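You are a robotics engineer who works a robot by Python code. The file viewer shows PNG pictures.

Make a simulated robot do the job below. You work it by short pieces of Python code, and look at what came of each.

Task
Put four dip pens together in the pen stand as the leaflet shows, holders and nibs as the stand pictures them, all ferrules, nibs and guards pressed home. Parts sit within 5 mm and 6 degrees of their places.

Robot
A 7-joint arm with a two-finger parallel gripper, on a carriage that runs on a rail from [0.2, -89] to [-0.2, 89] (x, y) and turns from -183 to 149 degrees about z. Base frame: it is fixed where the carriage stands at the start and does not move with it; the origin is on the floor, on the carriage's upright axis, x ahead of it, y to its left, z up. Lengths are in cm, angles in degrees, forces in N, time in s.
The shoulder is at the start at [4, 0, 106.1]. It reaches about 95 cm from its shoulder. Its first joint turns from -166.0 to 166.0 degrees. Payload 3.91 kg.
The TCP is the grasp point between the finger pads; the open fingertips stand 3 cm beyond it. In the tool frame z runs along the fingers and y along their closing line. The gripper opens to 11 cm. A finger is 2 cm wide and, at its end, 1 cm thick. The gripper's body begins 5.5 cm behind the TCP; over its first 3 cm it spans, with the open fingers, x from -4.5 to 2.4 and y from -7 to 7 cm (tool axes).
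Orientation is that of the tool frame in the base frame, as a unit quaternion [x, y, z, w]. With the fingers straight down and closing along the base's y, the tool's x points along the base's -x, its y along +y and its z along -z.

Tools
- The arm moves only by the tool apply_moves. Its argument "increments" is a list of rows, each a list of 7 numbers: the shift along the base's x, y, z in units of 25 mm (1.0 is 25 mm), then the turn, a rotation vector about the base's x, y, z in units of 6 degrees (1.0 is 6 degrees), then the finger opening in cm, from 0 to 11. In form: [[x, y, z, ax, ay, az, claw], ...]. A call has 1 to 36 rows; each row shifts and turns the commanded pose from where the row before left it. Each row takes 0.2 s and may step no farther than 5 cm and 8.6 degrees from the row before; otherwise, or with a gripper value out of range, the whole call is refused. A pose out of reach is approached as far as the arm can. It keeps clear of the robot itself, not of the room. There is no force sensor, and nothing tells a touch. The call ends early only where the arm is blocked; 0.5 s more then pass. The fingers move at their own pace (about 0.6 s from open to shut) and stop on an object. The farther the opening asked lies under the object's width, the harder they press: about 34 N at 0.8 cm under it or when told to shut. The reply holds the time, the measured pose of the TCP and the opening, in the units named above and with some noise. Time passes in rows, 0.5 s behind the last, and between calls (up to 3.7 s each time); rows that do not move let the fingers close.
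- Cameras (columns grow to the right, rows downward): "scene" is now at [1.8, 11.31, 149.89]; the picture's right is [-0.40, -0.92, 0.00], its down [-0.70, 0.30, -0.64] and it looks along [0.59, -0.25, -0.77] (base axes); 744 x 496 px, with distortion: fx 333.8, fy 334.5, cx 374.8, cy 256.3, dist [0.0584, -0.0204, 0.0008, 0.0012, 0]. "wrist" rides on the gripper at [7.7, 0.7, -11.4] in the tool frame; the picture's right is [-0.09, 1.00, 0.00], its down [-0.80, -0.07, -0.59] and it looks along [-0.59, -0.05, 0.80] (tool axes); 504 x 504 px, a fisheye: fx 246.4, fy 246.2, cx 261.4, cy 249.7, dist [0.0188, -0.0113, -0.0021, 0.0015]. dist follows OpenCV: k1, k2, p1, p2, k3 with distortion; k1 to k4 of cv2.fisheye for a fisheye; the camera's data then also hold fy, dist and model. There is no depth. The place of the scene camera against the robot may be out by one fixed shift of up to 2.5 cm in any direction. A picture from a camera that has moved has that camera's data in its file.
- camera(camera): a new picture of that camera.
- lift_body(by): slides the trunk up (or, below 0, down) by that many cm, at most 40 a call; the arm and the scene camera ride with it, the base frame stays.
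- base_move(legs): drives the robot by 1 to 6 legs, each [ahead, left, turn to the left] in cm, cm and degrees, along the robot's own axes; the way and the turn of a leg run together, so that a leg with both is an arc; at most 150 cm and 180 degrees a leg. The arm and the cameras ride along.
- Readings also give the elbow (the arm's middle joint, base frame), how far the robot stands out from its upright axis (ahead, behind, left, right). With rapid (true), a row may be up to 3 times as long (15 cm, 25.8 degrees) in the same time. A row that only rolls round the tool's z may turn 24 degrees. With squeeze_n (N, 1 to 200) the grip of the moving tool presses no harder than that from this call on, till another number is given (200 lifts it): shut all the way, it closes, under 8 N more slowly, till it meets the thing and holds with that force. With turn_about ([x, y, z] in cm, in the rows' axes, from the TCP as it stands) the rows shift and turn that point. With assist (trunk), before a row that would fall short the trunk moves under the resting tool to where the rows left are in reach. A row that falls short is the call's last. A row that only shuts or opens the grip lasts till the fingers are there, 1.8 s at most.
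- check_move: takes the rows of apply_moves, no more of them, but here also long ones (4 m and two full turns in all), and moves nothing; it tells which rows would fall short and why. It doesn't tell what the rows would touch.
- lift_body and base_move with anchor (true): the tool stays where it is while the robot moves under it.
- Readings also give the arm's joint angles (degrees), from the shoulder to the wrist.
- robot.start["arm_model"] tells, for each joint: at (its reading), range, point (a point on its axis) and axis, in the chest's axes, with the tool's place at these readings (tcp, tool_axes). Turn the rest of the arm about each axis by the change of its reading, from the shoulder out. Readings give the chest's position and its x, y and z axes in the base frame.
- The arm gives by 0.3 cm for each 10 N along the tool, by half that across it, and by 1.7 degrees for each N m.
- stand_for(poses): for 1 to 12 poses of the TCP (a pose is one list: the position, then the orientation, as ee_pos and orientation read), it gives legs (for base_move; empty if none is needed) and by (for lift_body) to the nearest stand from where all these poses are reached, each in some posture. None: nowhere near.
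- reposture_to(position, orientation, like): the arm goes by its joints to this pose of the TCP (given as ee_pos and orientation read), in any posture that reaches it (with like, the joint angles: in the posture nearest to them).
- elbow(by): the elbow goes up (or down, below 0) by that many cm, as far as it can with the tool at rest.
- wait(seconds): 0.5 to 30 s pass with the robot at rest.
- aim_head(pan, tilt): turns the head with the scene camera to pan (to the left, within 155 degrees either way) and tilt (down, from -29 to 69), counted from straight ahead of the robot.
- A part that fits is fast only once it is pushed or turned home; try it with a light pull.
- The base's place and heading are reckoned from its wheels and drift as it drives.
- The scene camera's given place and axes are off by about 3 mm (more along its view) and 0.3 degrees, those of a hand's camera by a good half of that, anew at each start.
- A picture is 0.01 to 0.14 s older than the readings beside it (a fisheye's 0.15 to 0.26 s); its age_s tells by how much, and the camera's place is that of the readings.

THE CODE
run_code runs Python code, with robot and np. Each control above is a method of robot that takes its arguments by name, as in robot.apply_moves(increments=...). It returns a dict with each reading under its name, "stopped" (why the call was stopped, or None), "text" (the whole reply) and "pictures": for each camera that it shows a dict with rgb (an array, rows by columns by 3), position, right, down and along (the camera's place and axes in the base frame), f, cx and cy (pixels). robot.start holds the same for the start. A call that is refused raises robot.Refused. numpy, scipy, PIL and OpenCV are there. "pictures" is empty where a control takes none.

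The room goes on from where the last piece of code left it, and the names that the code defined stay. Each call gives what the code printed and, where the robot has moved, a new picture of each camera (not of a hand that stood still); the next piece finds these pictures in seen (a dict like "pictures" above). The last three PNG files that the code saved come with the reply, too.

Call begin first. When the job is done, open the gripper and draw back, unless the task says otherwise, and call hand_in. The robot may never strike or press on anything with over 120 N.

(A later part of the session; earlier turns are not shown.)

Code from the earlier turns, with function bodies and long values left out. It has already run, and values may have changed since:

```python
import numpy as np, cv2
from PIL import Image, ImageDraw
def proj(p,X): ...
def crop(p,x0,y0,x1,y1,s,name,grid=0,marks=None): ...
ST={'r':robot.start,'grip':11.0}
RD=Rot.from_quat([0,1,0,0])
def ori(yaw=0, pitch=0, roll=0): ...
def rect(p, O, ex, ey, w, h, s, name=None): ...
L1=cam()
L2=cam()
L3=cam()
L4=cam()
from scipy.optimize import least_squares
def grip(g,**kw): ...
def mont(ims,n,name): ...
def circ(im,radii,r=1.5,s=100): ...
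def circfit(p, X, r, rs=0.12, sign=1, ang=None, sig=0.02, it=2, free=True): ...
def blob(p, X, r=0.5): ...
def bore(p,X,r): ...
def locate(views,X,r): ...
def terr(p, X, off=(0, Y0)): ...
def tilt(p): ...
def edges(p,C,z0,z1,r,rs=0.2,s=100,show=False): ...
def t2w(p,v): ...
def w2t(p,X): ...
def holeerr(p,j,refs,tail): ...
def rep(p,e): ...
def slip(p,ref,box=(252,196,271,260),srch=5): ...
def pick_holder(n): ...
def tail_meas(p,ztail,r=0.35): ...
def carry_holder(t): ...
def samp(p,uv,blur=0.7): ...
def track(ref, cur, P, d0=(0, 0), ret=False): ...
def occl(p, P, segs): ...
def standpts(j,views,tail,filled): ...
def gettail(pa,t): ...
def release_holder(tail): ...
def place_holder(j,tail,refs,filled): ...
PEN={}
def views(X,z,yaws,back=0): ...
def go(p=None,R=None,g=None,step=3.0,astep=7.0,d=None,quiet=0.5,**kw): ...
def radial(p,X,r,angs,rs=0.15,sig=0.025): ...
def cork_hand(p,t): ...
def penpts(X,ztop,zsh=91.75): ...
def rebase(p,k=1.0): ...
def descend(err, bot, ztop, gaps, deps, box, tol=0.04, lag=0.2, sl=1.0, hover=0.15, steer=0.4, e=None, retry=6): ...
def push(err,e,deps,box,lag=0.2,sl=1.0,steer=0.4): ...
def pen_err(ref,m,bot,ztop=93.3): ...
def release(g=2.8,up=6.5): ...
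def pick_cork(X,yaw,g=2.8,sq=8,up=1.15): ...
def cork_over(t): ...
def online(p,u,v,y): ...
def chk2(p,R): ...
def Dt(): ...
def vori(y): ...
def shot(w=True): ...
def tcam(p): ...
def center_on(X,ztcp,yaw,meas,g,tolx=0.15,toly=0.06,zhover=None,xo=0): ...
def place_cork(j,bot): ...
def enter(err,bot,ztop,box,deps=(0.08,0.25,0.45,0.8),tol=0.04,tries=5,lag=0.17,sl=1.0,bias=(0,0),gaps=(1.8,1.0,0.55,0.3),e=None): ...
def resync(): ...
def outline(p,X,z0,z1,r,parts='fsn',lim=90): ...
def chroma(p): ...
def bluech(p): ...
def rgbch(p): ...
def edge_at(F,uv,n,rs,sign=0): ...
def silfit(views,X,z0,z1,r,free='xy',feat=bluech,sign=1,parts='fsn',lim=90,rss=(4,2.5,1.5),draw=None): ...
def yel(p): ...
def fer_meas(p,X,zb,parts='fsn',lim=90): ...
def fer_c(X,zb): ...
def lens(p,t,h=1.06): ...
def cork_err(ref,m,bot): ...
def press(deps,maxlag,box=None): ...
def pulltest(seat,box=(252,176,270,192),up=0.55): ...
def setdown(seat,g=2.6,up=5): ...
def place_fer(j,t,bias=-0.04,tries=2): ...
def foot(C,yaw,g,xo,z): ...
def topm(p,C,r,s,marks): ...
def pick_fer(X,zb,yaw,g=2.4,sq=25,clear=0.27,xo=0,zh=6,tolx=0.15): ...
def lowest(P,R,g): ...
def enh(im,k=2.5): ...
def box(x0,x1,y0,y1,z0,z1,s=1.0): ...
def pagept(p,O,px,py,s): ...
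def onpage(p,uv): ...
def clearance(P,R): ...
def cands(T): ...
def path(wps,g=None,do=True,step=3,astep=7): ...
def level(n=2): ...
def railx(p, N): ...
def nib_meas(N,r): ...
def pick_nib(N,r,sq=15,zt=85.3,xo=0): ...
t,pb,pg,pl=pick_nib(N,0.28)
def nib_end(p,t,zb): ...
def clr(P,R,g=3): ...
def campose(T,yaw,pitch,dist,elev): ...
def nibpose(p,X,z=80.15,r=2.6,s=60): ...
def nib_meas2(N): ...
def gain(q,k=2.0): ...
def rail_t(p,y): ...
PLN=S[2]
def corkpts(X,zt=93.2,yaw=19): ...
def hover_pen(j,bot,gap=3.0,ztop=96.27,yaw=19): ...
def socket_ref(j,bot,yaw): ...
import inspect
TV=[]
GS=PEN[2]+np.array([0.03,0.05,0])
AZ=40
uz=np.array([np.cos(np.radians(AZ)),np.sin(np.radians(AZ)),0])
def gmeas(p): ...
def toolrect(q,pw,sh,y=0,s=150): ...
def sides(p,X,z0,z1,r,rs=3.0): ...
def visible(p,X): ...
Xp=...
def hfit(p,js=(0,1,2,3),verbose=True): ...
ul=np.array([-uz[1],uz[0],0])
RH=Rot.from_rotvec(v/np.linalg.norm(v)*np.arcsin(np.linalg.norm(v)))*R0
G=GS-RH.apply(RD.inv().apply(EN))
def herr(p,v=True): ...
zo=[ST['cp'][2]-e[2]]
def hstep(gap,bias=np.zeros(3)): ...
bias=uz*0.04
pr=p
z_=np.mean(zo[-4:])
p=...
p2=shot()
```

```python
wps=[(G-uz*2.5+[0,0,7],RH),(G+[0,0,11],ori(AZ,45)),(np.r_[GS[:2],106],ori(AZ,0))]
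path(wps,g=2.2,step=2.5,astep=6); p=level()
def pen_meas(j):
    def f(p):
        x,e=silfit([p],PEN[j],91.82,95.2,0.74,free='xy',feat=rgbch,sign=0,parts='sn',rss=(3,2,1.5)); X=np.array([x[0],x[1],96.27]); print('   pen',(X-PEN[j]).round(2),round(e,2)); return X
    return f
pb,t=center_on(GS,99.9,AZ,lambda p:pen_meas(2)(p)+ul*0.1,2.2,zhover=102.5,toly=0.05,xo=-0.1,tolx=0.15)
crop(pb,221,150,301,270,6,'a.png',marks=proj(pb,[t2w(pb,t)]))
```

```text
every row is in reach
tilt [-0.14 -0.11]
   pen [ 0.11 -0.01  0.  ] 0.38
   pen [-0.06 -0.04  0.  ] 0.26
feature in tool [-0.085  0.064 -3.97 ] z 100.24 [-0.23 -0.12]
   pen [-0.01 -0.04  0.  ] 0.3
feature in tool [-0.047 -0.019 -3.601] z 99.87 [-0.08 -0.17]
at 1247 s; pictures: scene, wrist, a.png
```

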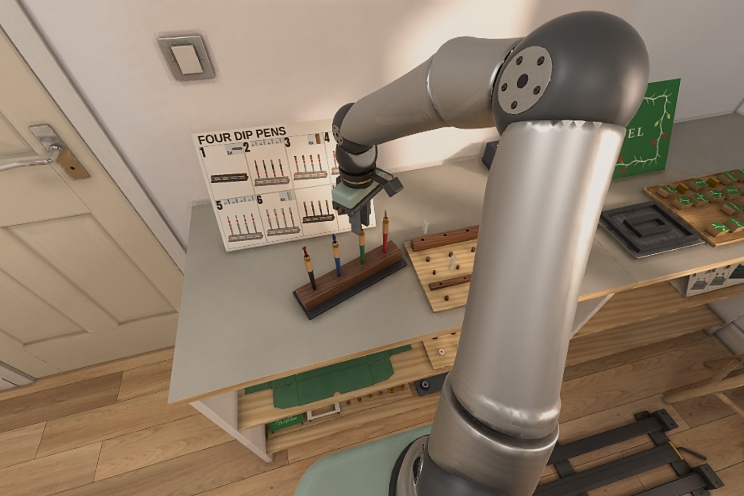

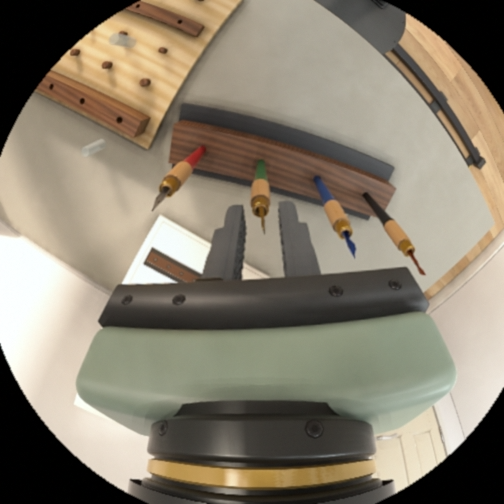

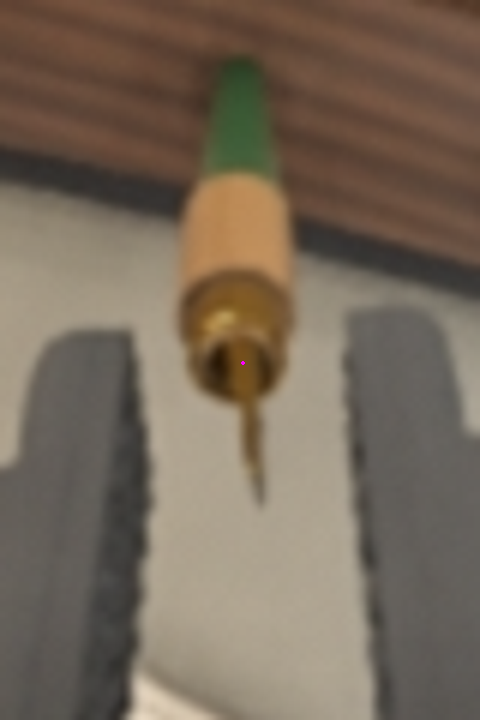

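```python
grip(0,squeeze_n=8); p0=shot(); print(ST['r']['gripper_width'])
ST['z0']=(p0['pt'][2]+pb['pt'][2])/2+0.9; ST['o']=ST['z0']-0.9-ST['cp'][2]; print(ST['o'])
grip(0,squeeze_n=25)
P=press((1.0,1.15,1.3,1.45,1.6,1.72),0.44)
Image.fromarray(np.hstack([np.array(crop(q,241,165,281,250,8,None)) for q in (p0,P[0],P[-1])])).save('a.png')
```

```text
0.17
0.050375785776353155
dep 1.00 real 0.91 lag 0.09 xy [-0.    0.02] [ 0.01 -0.24] w 0.18
dep 1.15 real 0.86 lag 0.29 xy [-0.05 -0.04] [ 0.08 -0.1 ] w 0.18
dep 1.30 real 0.88 lag 0.42 xy [-0.02 -0.06] [ 0.13 -0.13] w 0.18
dep 1.45 real 0.92 lag 0.53 xy [0.04 0.  ] [ 0.16 -0.17] w 0.18
at 1254 s; pictures: scene, wrist, a.png
```

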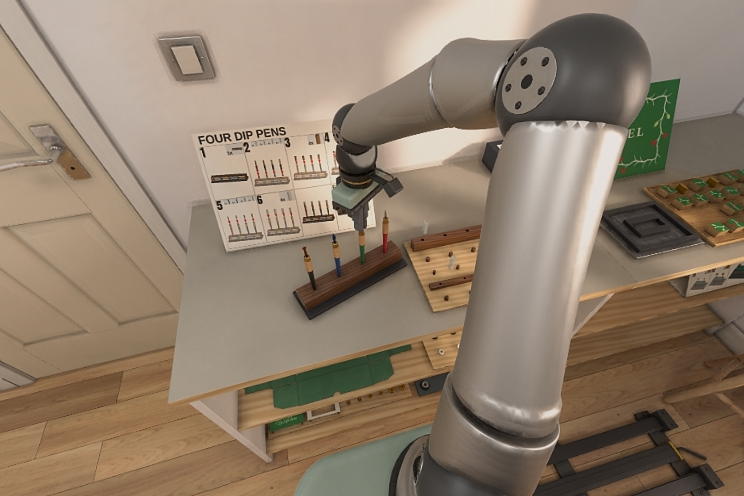

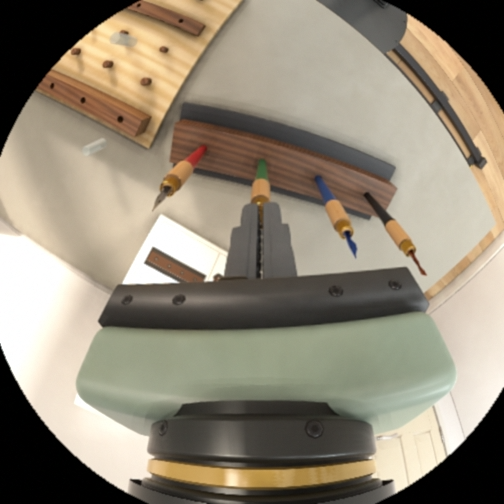

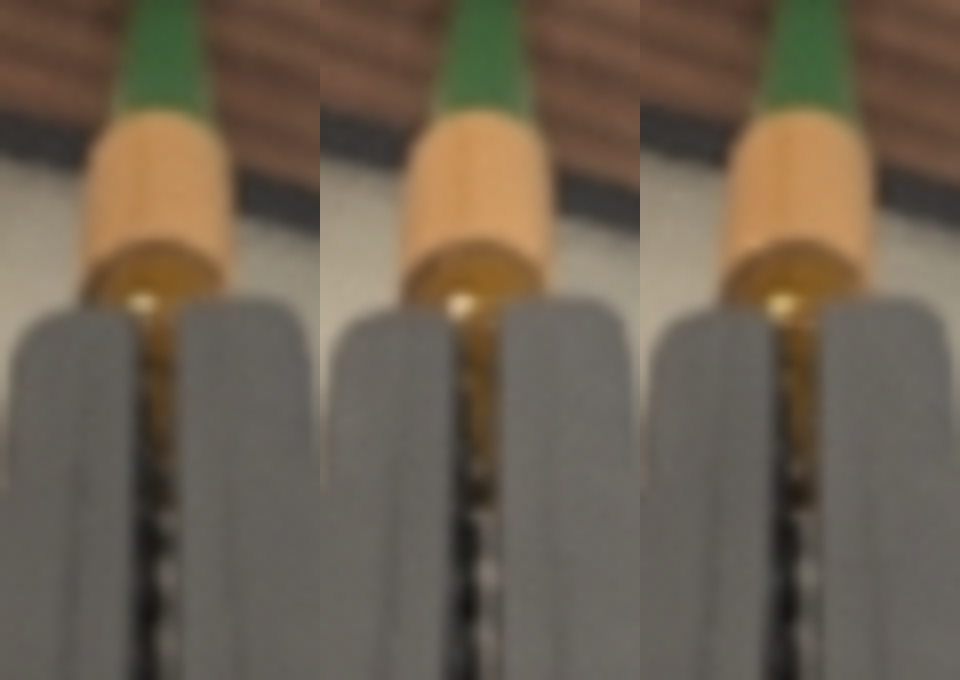

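```python
a,b,s=pulltest(0.9,(252,170,270,188),up=1.15)
Image.fromarray(np.hstack([np.array(crop(q,231,150,291,230,6,None)) for q in (a,b)])).save('b.png')
print(w2t(a,pen_meas(2)(a)).round(2))
```

```text
pull: rose 1.02 shift of holder in picture (0.4, -0.2, 0.99)
   pen [ 0.08 -0.05  0.  ] 0.31
[-0.03 -0.07 -3.65]
at 1257 s; pictures: scene, wrist, b.png
```

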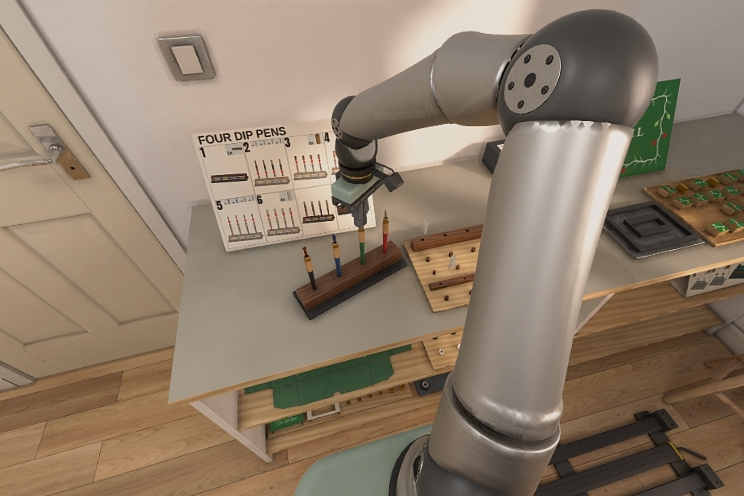

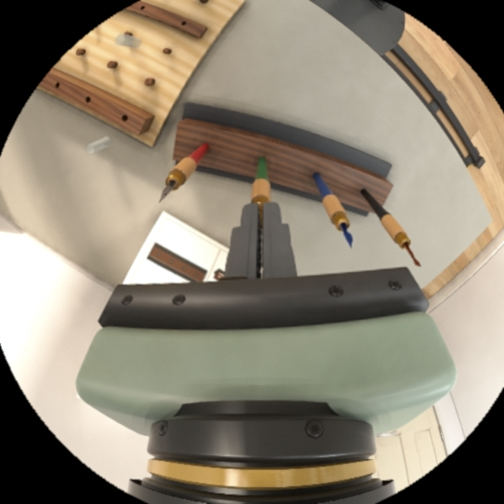

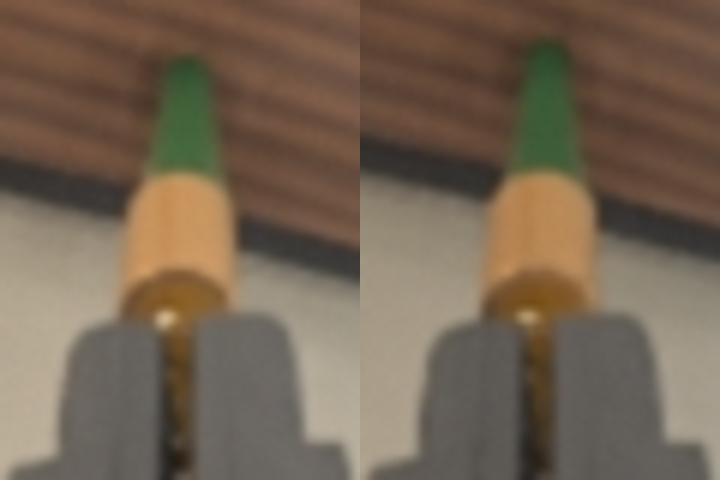

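```python
go(d=[0,0,-0.7],step=0.3); grip(0,squeeze_n=8); p=shot(); pa_=np.array([-0.03,-0.07,0]); axis=t2w(p,pa_); print((axis-GS)[:2].round(2))
tgt=GS[:2].copy(); offc=ST['cp'][:2]-p['pt'][:2]; z=ST['cp'][2]
for yaw in (22,4,-15,-34,-53,-71):
    o_=ori(yaw).apply(RD.inv().apply(pa_)); go(np.r_[tgt-o_[:2]+offc,z],ori(yaw),astep=4); p=shot(); e=(t2w(p,pa_)-GS)[:2]; offc=offc-0.6*e; print(yaw,e.round(2),tilt(p),ST['r']['gripper_width'],round(p['pt'][2],2))
p=setdown(0.9,2.0,6.0)
Image.fromarray(np.array(crop(p,221,110,301,230,6,None))).save('a.png')
```

```text
[-0.   -0.16]
22 [-0.02  0.05] [-0.19  0.14] 0.18 100.38
4 [0.02 0.06] [-0.1   0.08] 0.2 100.42
-15 [ 0.01 -0.13] [-0.11  0.38] 0.2 100.34
-34 [-0.05  0.04] [-0.21  0.16] 0.2 100.4
-53 [0.14 0.1 ] [ 0.31 -0.04] 0.2 100.34
-71 [-0.2  -0.01] [0.08 0.1 ] 0.2 100.38
down, lag 0.14
at 1274 s; pictures: scene, wrist, a.png
```

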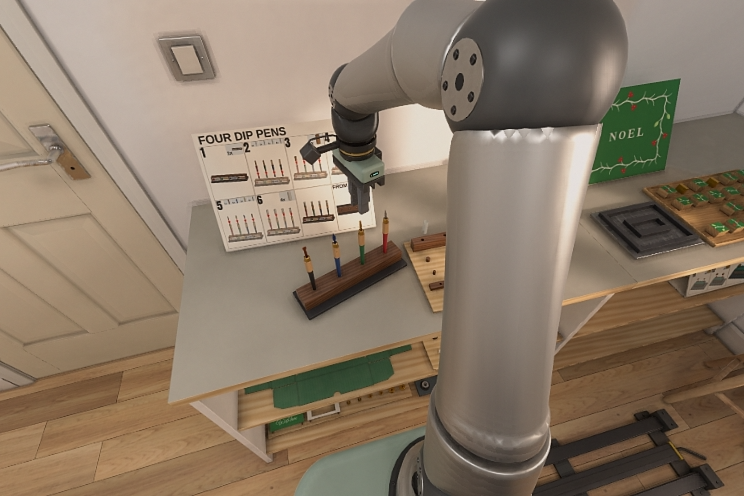

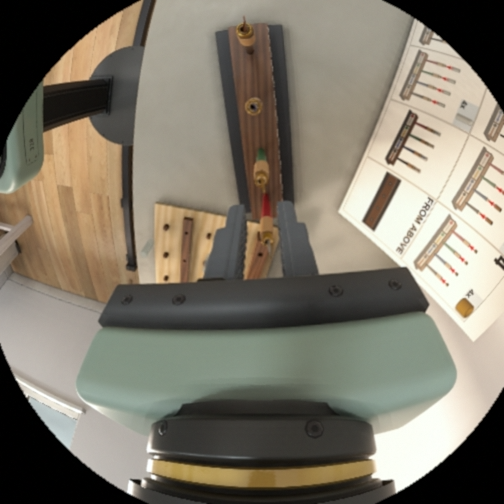

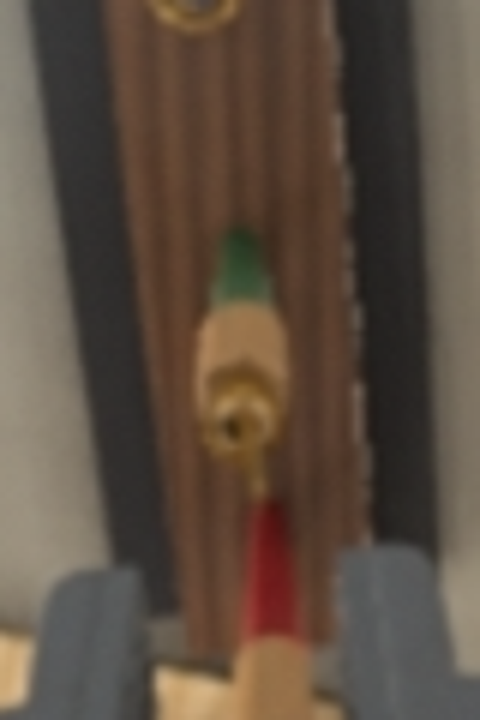

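```python
go([50,-20,106],ori(0),g=3.2); G2=np.array([48.8,-22.06,85.0])
V=views(G2,90.0,(-45,10,65,110),back=1.0)
mont([np.array(crop(q,221,140,301,240,4,None)) for q in V],4,'a.png')
```

```text
at 1286 s; pictures: scene, wrist, a.png
```

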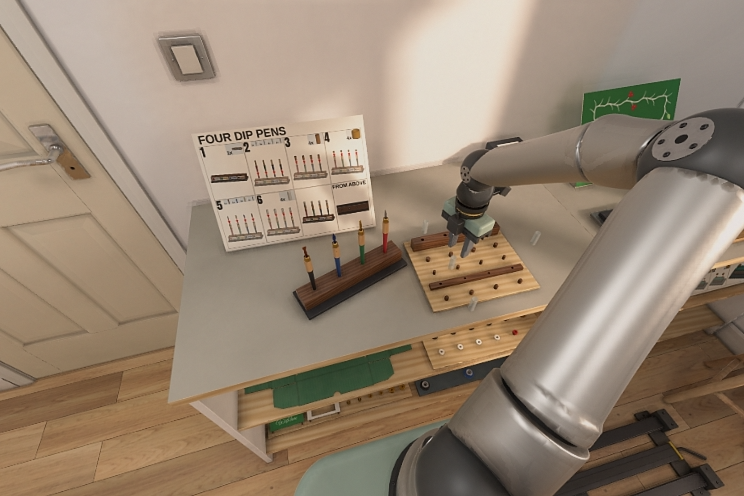

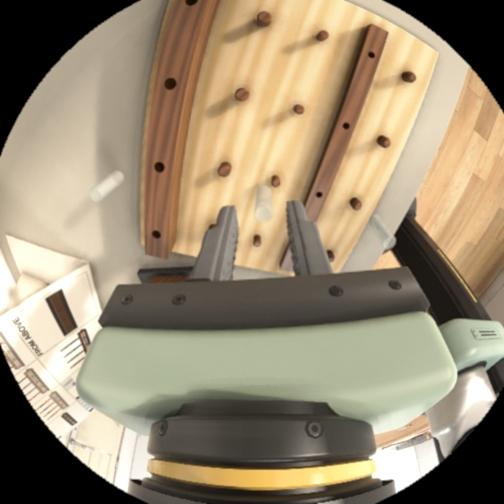

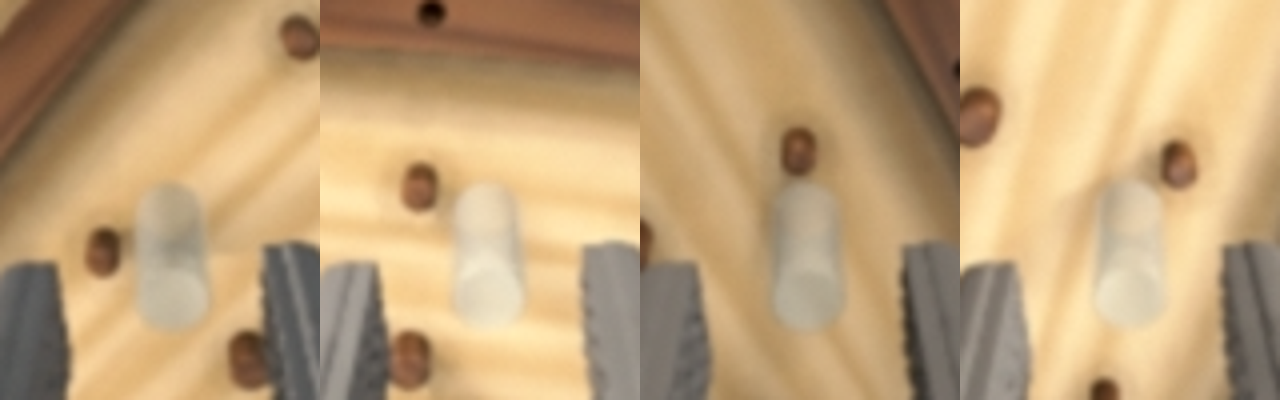

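```python
def chro(p):
    c=p['rgb'].astype(float)+5; return (100*(np.log(c[...,2])-0.5*np.log(c[...,0])-0.5*np.log(c[...,1])))[...,None]
def conefit(V,X,z0,z1,r0,r1,feat,sign,free='xytrR',rss=(4,2.5,1.5),parts='fsn'):
    x=np.array([X[0],X[1],z0,z1,r0,r1],float); idx=['xybtrR'.index(c) for c in free]
    for rs in rss:
        D=[]
        for p in V:
            uv,n,U,F=outline(p,x,x[2],x[3],(x[4]+x[5])/2,parts)
            uv=proj(p,np.c_[np.tile(x[:2],(len(F),1)),x[2]+F*(x[3]-x[2])]+U*(x[4]+F*(x[5]-x[4]))[:,None])
            t,m=edge_at(feat(p),uv,n,rs,sign); D.append((p,uv+n*t[:,None],n,U,F,np.clip(m/np.percentile(m,60),0,1)))
        def res(y):
            z=x.copy(); z[idx]=y
            return np.concatenate([((proj(p,np.c_[np.tile(z[:2],(len(F),1)),z[2]+F*(z[3]-z[2])]+U*(z[4]+F*(z[5]-z[4]))[:,None])-e)*n).sum(1)*w for p,e,n,U,F,w in D])
        s=least_squares(res,x[idx],loss='soft_l1',f_scale=0.3); x[idx]=s.x
    return x,float(np.sqrt(np.mean(s.fun**2)))
print(conefit(V,G2,80.8,85,0.7,0.7,chro,-1)); print(conefit(V,G2,80.8,85,0.7,0.7,chro,-1,free='xybtrR'))
x,_=conefit(V,G2,80.8,85,0.7,0.7,chro,-1)
for q in V: print(conefit([q],x,*x[2:],chro,-1,free='xy')[0][:2].round(3))
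ims=[]
for q in V:
    a=np.array(crop(q,246,178,281,228,9,None)).astype(float); ims.append(np.clip((a-a.mean((0,1)))*2.5+150,0,255).astype(np.uint8))
mont(ims,4,'a.png')
```

```text
(array([ 48.92922801, -22.0515642 ,  80.8       ,  85.10732917,
         0.75908615,   0.68479882]), 0.48531601662321916)
(array([ 48.92921185, -22.05622614,  81.06679559,  85.14401239,
         0.79150428,   0.66974627]), 0.45098049046875355)
[ 48.973 -22.076]
[ 48.992 -22.069]
[ 48.881 -21.992]
[ 48.945 -22.091]
at 1286 s; pictures: a.png
```

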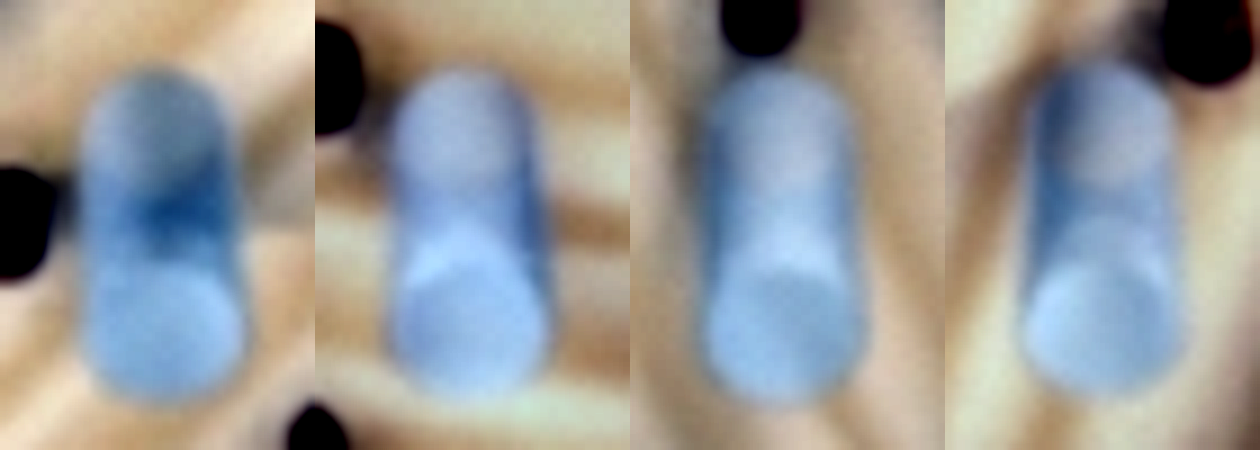

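```python
def guard_meas(X,z0,feat=chro,sign=-1):
    st={'X':np.array(X[:2],float)}
    def f(p):
        x,e=conefit([p],st['X'],z0,z0+4.3,0.76,0.685,feat,sign,free='xy',rss=(3,2,1.5)); st['X']=x[:2]; print('   guard',x[:2].round(3),round(e,2)); return np.array([x[0],x[1],z0])
    return f
G2=np.array([48.93,-22.05,80.8]); go(np.r_[G2[:2],90],ori(19)); level()
pb,t=center_on(G2,86.0,19,guard_meas(G2,80.8),3.2,zhover=88.5,toly=0.05,xo=0,tolx=0.1)
X_=t2w(pb,t); crop(pb,221,160,301,260,7,'a.png',marks=outline(pb,X_,80.8,85.1,0.72)[0])
```

```text
tilt [-0.25 -0.18]
   guard [ 48.959 -22.019] 0.33
   guard [ 48.883 -22.061] 0.36
feature in tool [-0.011  0.102 -5.36 ] z 86.16 [-0.23 -0.09]
   guard [ 48.978 -22.031] 0.4
feature in tool [-1.200e-02  4.000e-03 -5.262e+00] z 86.06 [-0.13 -0.07]
at 1295 s; pictures: scene, wrist, a.png
```

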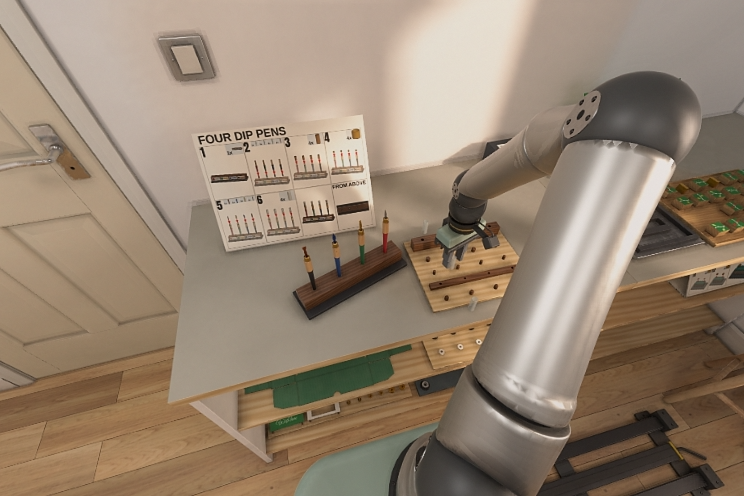

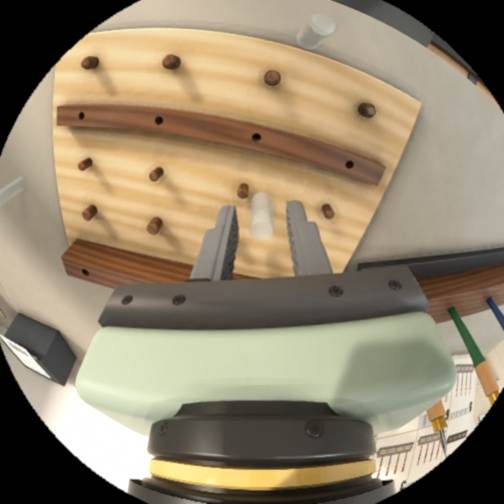

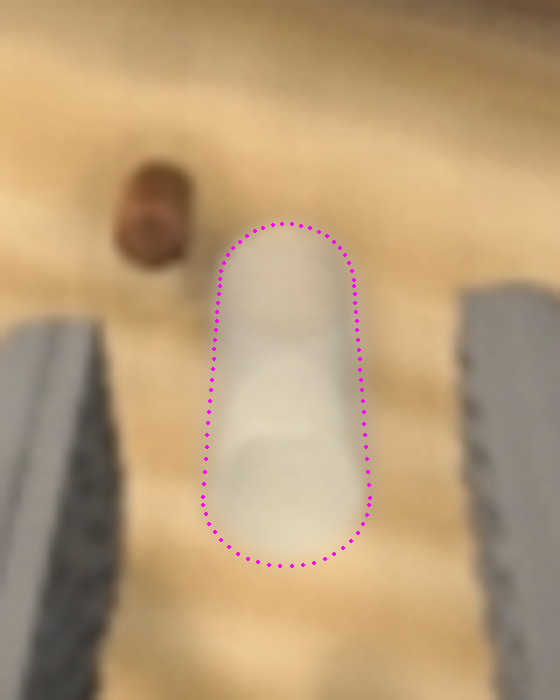

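```python
grip(0,squeeze_n=10); p0=shot(); print(ST['r']['gripper_width'],p0['pt'].round(2)); tz=(t[2]+80.8-p0['pt'][2])/2
go(d=[0,0,1.5],step=0.5); p1=shot(); go(d=[0,0,4],step=1.5); p2=shot(); print(ST['r']['gripper_width'],tz)
for q in (pb,p0,p1,p2):
    tq=tcam(q); print(conefit([tq],[0,0],tz,tz+4.3,0.76,0.685,chro,-1,free='xy',rss=(2.5,1.5),parts='fn')[0][:2].round(3),conefit([tq],[0,0],tz,tz+1.0,0.76,0.745,chro,-1,free='xy',rss=(2.5,1.5),parts='sn')[0][:2].round(3))
Image.fromarray(np.hstack([np.array(crop(q,241,180,281,250,8,None,marks=outline(tcam(q),[0,0.02],tz,tz+4.3,0.73)[0][::2])) for q in (pb,p0,p1,p2)])).save('a.png')
```

```text
1.45 [ 49.   -22.02  86.07]
1.45 -5.264403103498871
[-0.011 -0.004] [-0.011 -0.014]
[-0.039 -0.021] [-0.049 -0.032]
[-0.044 -0.   ] [-0.043 -0.009]
[-0.011 -0.003] [ 0.004 -0.   ]
at 1300 s; pictures: scene, wrist, a.png
```

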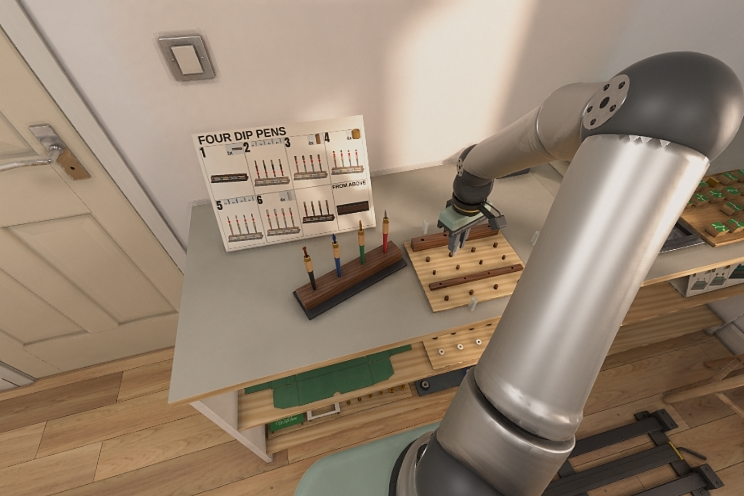

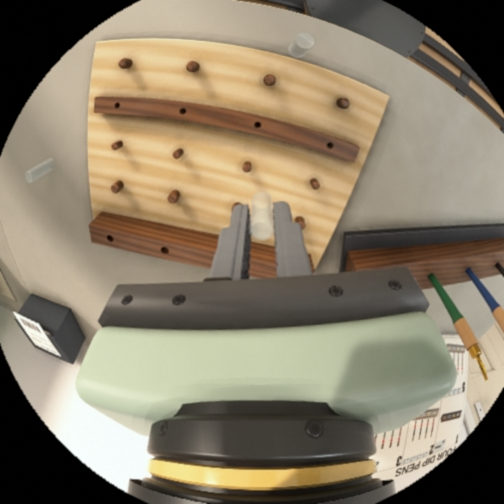

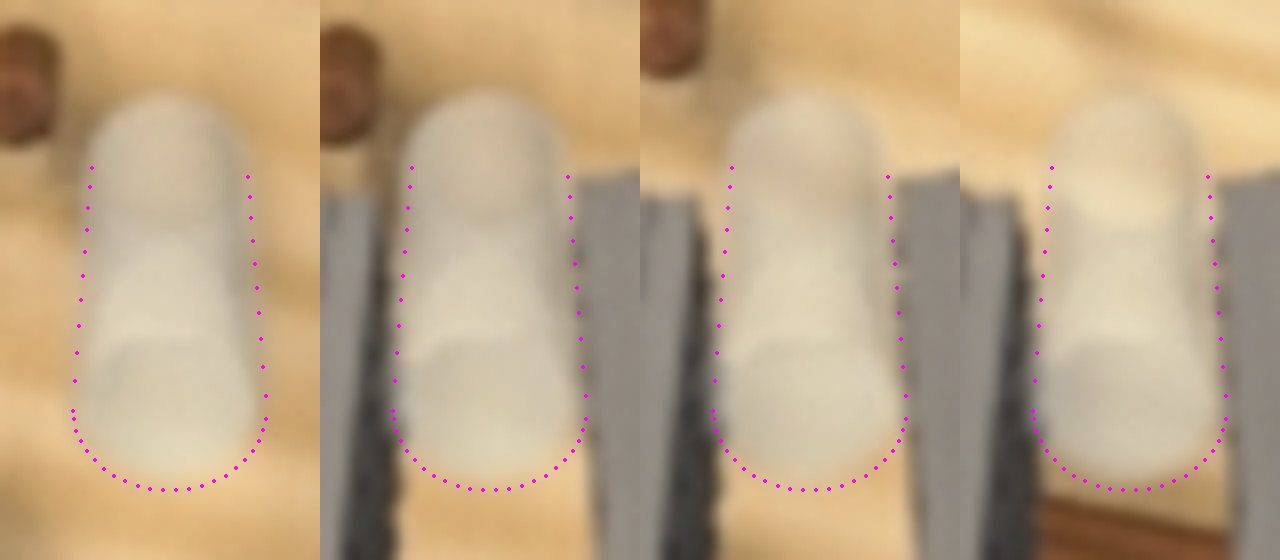

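```python
def corkfit(p,X): 
    x,e=silfit([p],X,91.82,95.2,0.74,free='xy',feat=rgbch,sign=0,parts='sn',rss=(3,2,1.5)); return np.array([x[0],x[1],96.27]),e
def ferfit(p,X):
    x,e=silfit([p],X,95.2,96.22,0.58,free='xy',feat=rgbch,sign=0,parts='sn',rss=(1.6,1.2)); return np.array([x[0],x[1],96.27]),e
for i in (0,1,2,3,5):
    q=TV[i]; b_=bore(q,PEN[2],0.28)[0]; c_,e1=corkfit(q,b_); f_,e2=ferfit(q,c_); print(i,(w2t(q,b_)-w2t(q,c_)).round(3),(w2t(q,b_)-w2t(q,f_)).round(3),round(e1,2),round(e2,2))
bot=np.array([-0.02,0.0,tz])
go([49,-21,107],step=2.5); go([55.7,-6,107],step=2.5); level()
r1=hover_pen(3,bot,4.0,yaw=19); c_,e1=corkfit(r1,PEN[3]); f_,e2=ferfit(r1,c_); print((c_-PEN[3]).round(2),(f_-PEN[3]).round(2),e1,e2)
crop(r1,236,140,286,240,7,'a.png',marks=np.r_[outline(r1,c_,91.82,95.2,0.74,'sn')[0][::2],outline(r1,f_,95.2,96.22,0.58)[0][::2]])
```

```text
0 [-0.032  0.008 -0.   ] [0.068 0.036 0.   ] 0.37 0.33
1 [0.011 0.02  0.   ] [ 0.111 -0.038  0.   ] 0.3 0.58
2 [0.055 0.024 0.   ] [ 0.123 -0.107 -0.   ] 0.36 0.58
3 [0.041 0.029 0.   ] [ 0.094 -0.117 -0.001] 0.22 0.48
5 [0.003 0.022 0.   ] [ 0.107 -0.122 -0.001] 0.23 0.55
tilt [-0.08  0.31]
[ 0.05 -0.11  0.  ] [-0.06 -0.1   0.  ] 0.24652156063432318 0.5086584855894427
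at 1308 s; pictures: scene, wrist, a.png
```

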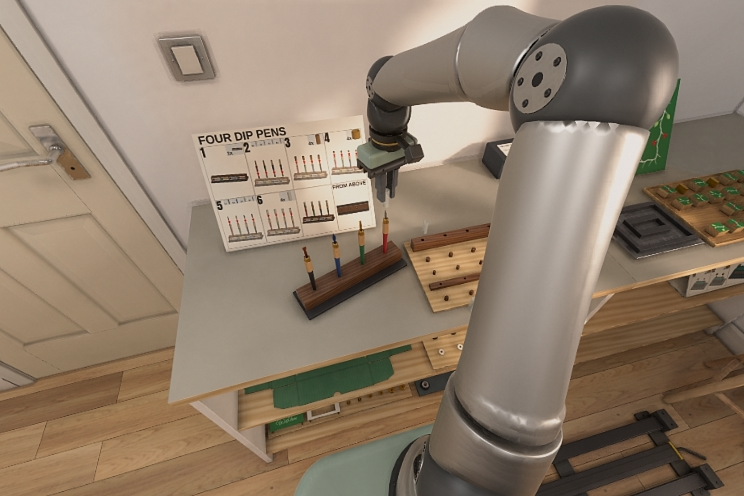

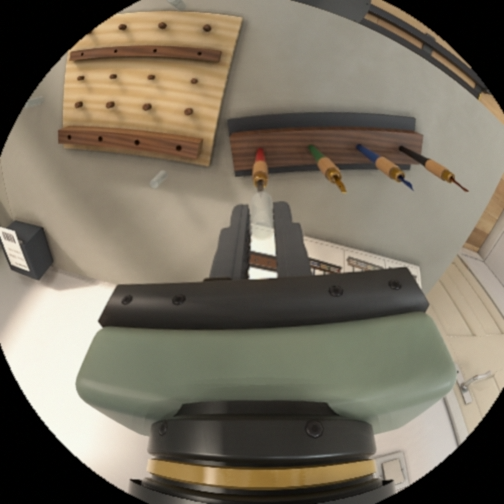

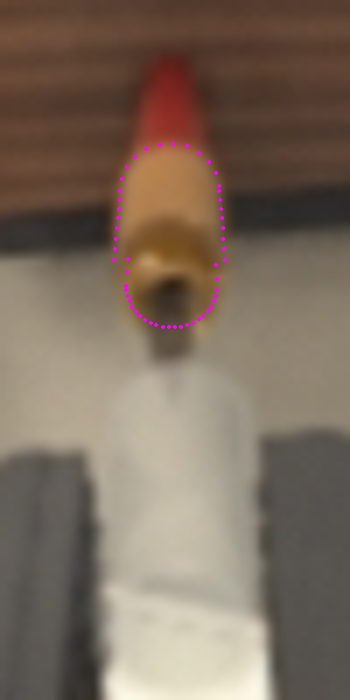

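```python
def guard_ref(j,bot,r1):
    c1,e1=corkfit(r1,PEN[j]); e=c1-t2w(r1,bot); go(d=[e[0]*.8,e[1]*.8,-0.8],step=1); ref=shot(); c2,e2=corkfit(ref,c1)
    c1c=c1+track(r1,ref,corkpts(c1)); print('pen',(c2-PEN[j]).round(2),'agree',(c2-c1c).round(3),round(e1,2),round(e2,2))
    m=(c2+c1c)/2+ori(19).apply(RD.inv().apply([0.016,0.02,0])); P=corkpts(m)
    return ref,m,(lambda p: m+track(ref,p,P)-t2w(p,bot))
ref,m,err=guard_ref(3,bot,r1); GB=(250,222,272,240)
p,ok=enter(err,bot,96.27,GB,deps=(0.08,0.22,0.38,0.55),tries=1,sl=99,e=err(ref),gaps=(2.9,2.0,1.1,0.6,0.3),lag=0.17,tol=0.035)
print(ok)
Image.fromarray(np.hstack([np.array(crop(q,241,160,281,250,8,None)) for q in (ref,ST['pref'],p)])).save('a.png')
```

```text
pen [ 0.01 -0.09  0.  ] agree [-0.007 -0.002  0.   ] 0.25 0.31
gap 2.92 cmd [55.83 -5.98] err [-0.112  0.031]
gap 1.99 cmd [55.77 -5.97] err [ 0.061 -0.097]
gap 1.06 cmd [55.79 -6.  ] err [ 0.022 -0.051]
gap 0.56 cmd [55.8  -6.01] err [0.075 0.104]
gap 0.30 cmd [55.81 -5.99] err [0.069 0.005]
gap 0.13 cmd [55.85 -6.  ] err [0.069 0.088]
gap 0.28 cmd [55.87 -5.97] err [0.001 0.003]
dep 0.08 real 0.09 lag -0.01 err [-0.022 -0.007] slip (0.0, 0.8, 0.99) xy [-0.13 -0.06] w 1.45
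dep 0.22 real 0.18 lag 0.04 err [-0.009  0.01 ] slip (-0.2, 1.2, 0.98) xy [-0.05 -0.08] w 1.45
dep 0.38 real 0.09 lag 0.29 err [0.021 0.006] slip (0.0, 0.8, 0.99) xy [-0.03 -0.09] w 1.45
contact
False
at 1319 s; pictures: scene, wrist, a.png
```

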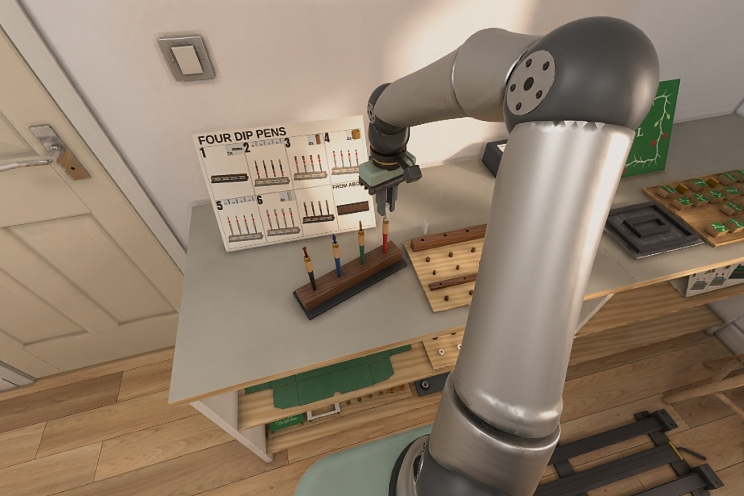

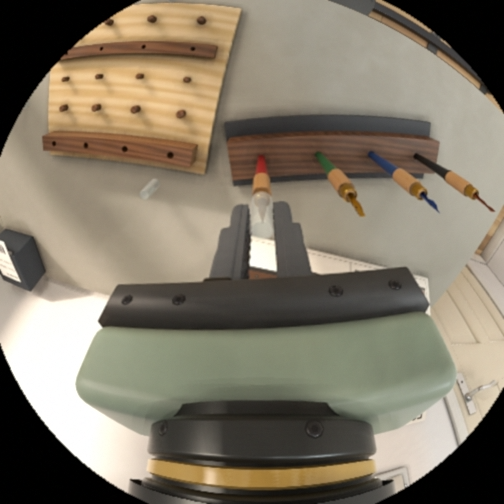

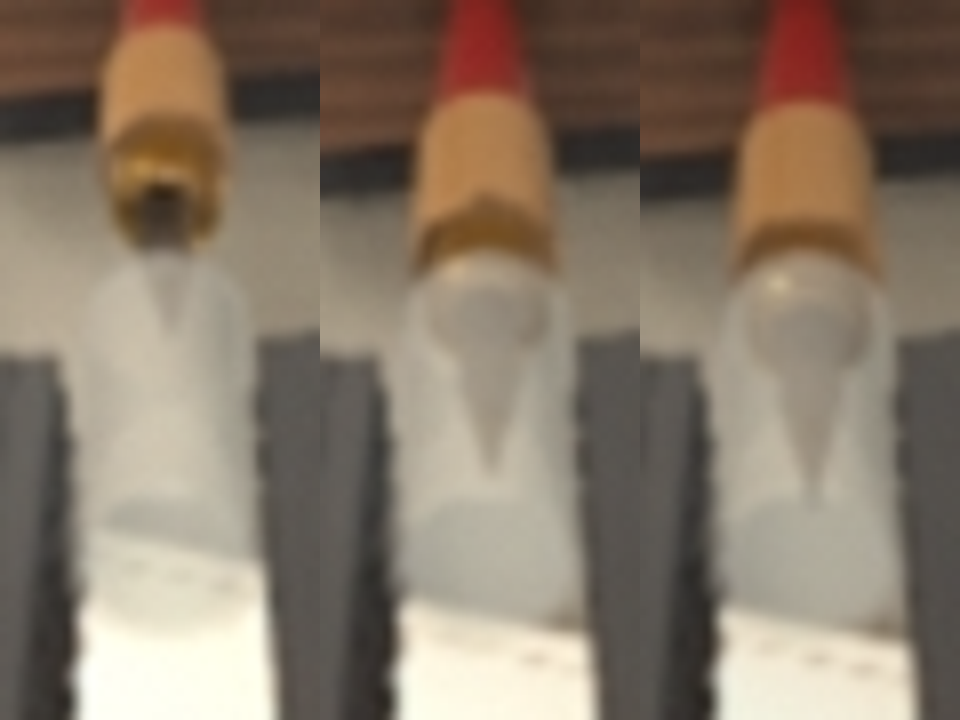

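```python
pk=p
a,b,s=pulltest(0.12,(252,166,270,184),up=1.0)
Image.fromarray(np.hstack([np.array(crop(q,241,160,281,250,8,None)) for q in (pk,a,b)])).save('a.png')
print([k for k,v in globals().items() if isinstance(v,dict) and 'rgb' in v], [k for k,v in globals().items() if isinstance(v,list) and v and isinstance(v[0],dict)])
import os; print(sorted(os.listdir('.')))
```

```text
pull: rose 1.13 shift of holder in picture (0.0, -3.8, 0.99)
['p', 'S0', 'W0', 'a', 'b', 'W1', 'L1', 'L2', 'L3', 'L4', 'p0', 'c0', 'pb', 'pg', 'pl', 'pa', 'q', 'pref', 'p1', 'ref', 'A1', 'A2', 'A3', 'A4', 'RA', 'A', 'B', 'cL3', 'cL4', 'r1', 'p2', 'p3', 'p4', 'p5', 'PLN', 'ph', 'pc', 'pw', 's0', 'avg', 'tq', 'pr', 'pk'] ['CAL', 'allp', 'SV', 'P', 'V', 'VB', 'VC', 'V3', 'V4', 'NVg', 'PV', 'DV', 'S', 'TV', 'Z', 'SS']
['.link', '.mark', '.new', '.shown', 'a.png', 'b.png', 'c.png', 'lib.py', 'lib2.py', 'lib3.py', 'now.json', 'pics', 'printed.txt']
at 1322 s; pictures: scene, wrist, a.png
```

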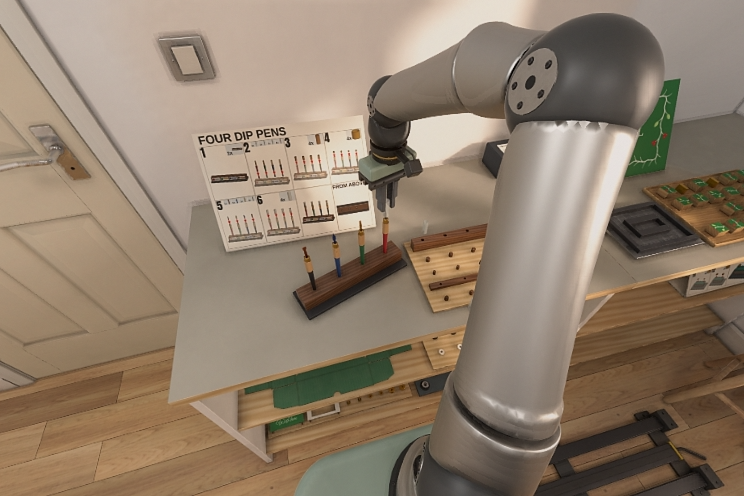

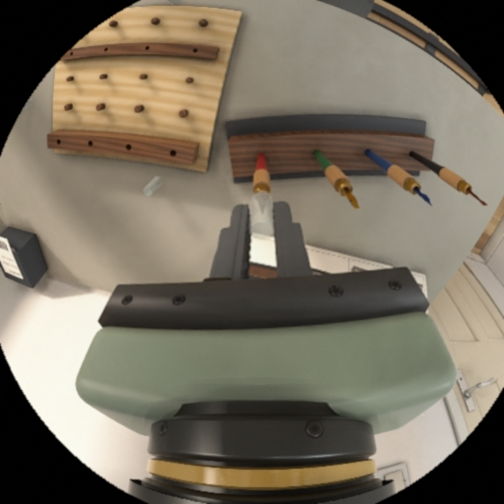

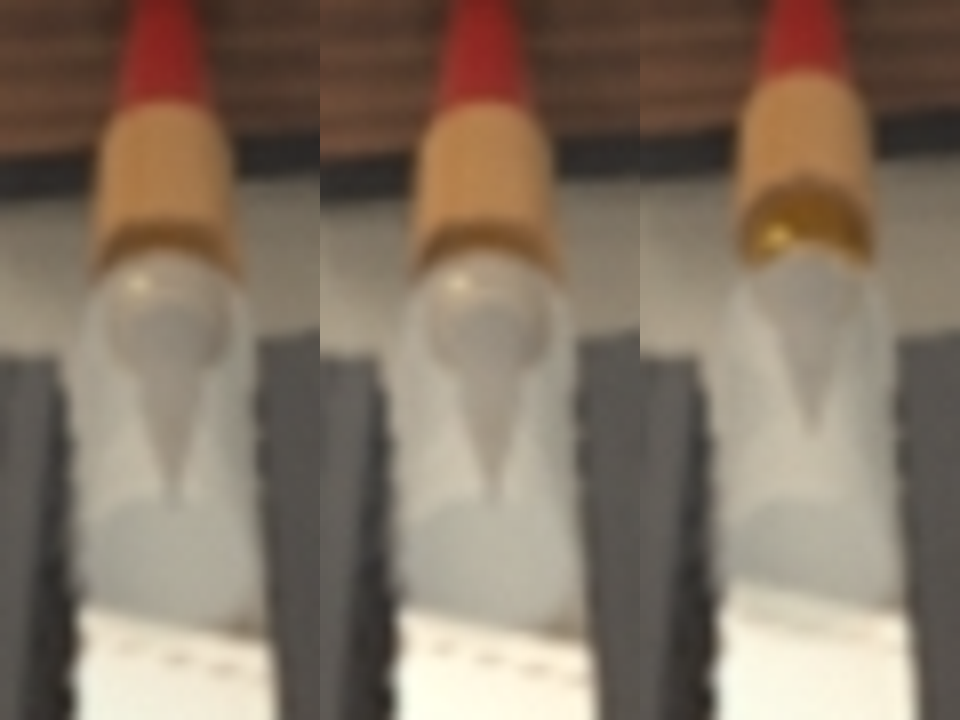

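```python
mont([np.array(Image.fromarray(q['rgb']).resize((440,440))) for q in (L1,L2,L3,L4,pl,PLN)],3,'a.png')
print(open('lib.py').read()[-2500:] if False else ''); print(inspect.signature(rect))
```

```text
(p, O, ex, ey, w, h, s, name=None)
at 1322 s; pictures: a.png
```

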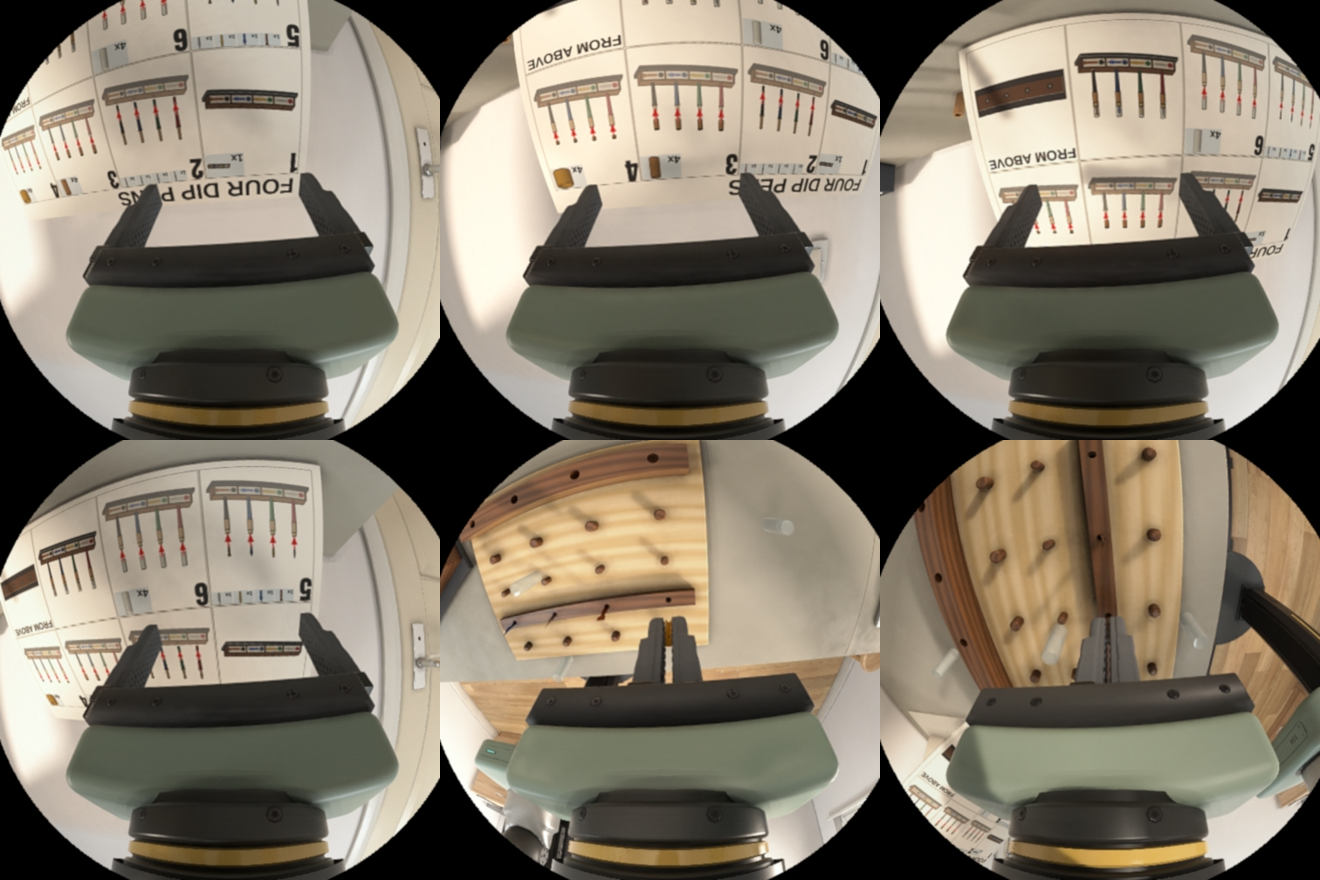

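```python
a1=crop(L3,220,50,345,145,9,None).rotate(180); a1.save('a.png')
a2=crop(L4,110,40,235,160,8,None).rotate(180); a2.save('b.png')
```

```text
at 1322 s; pictures: a.png, b.png
```

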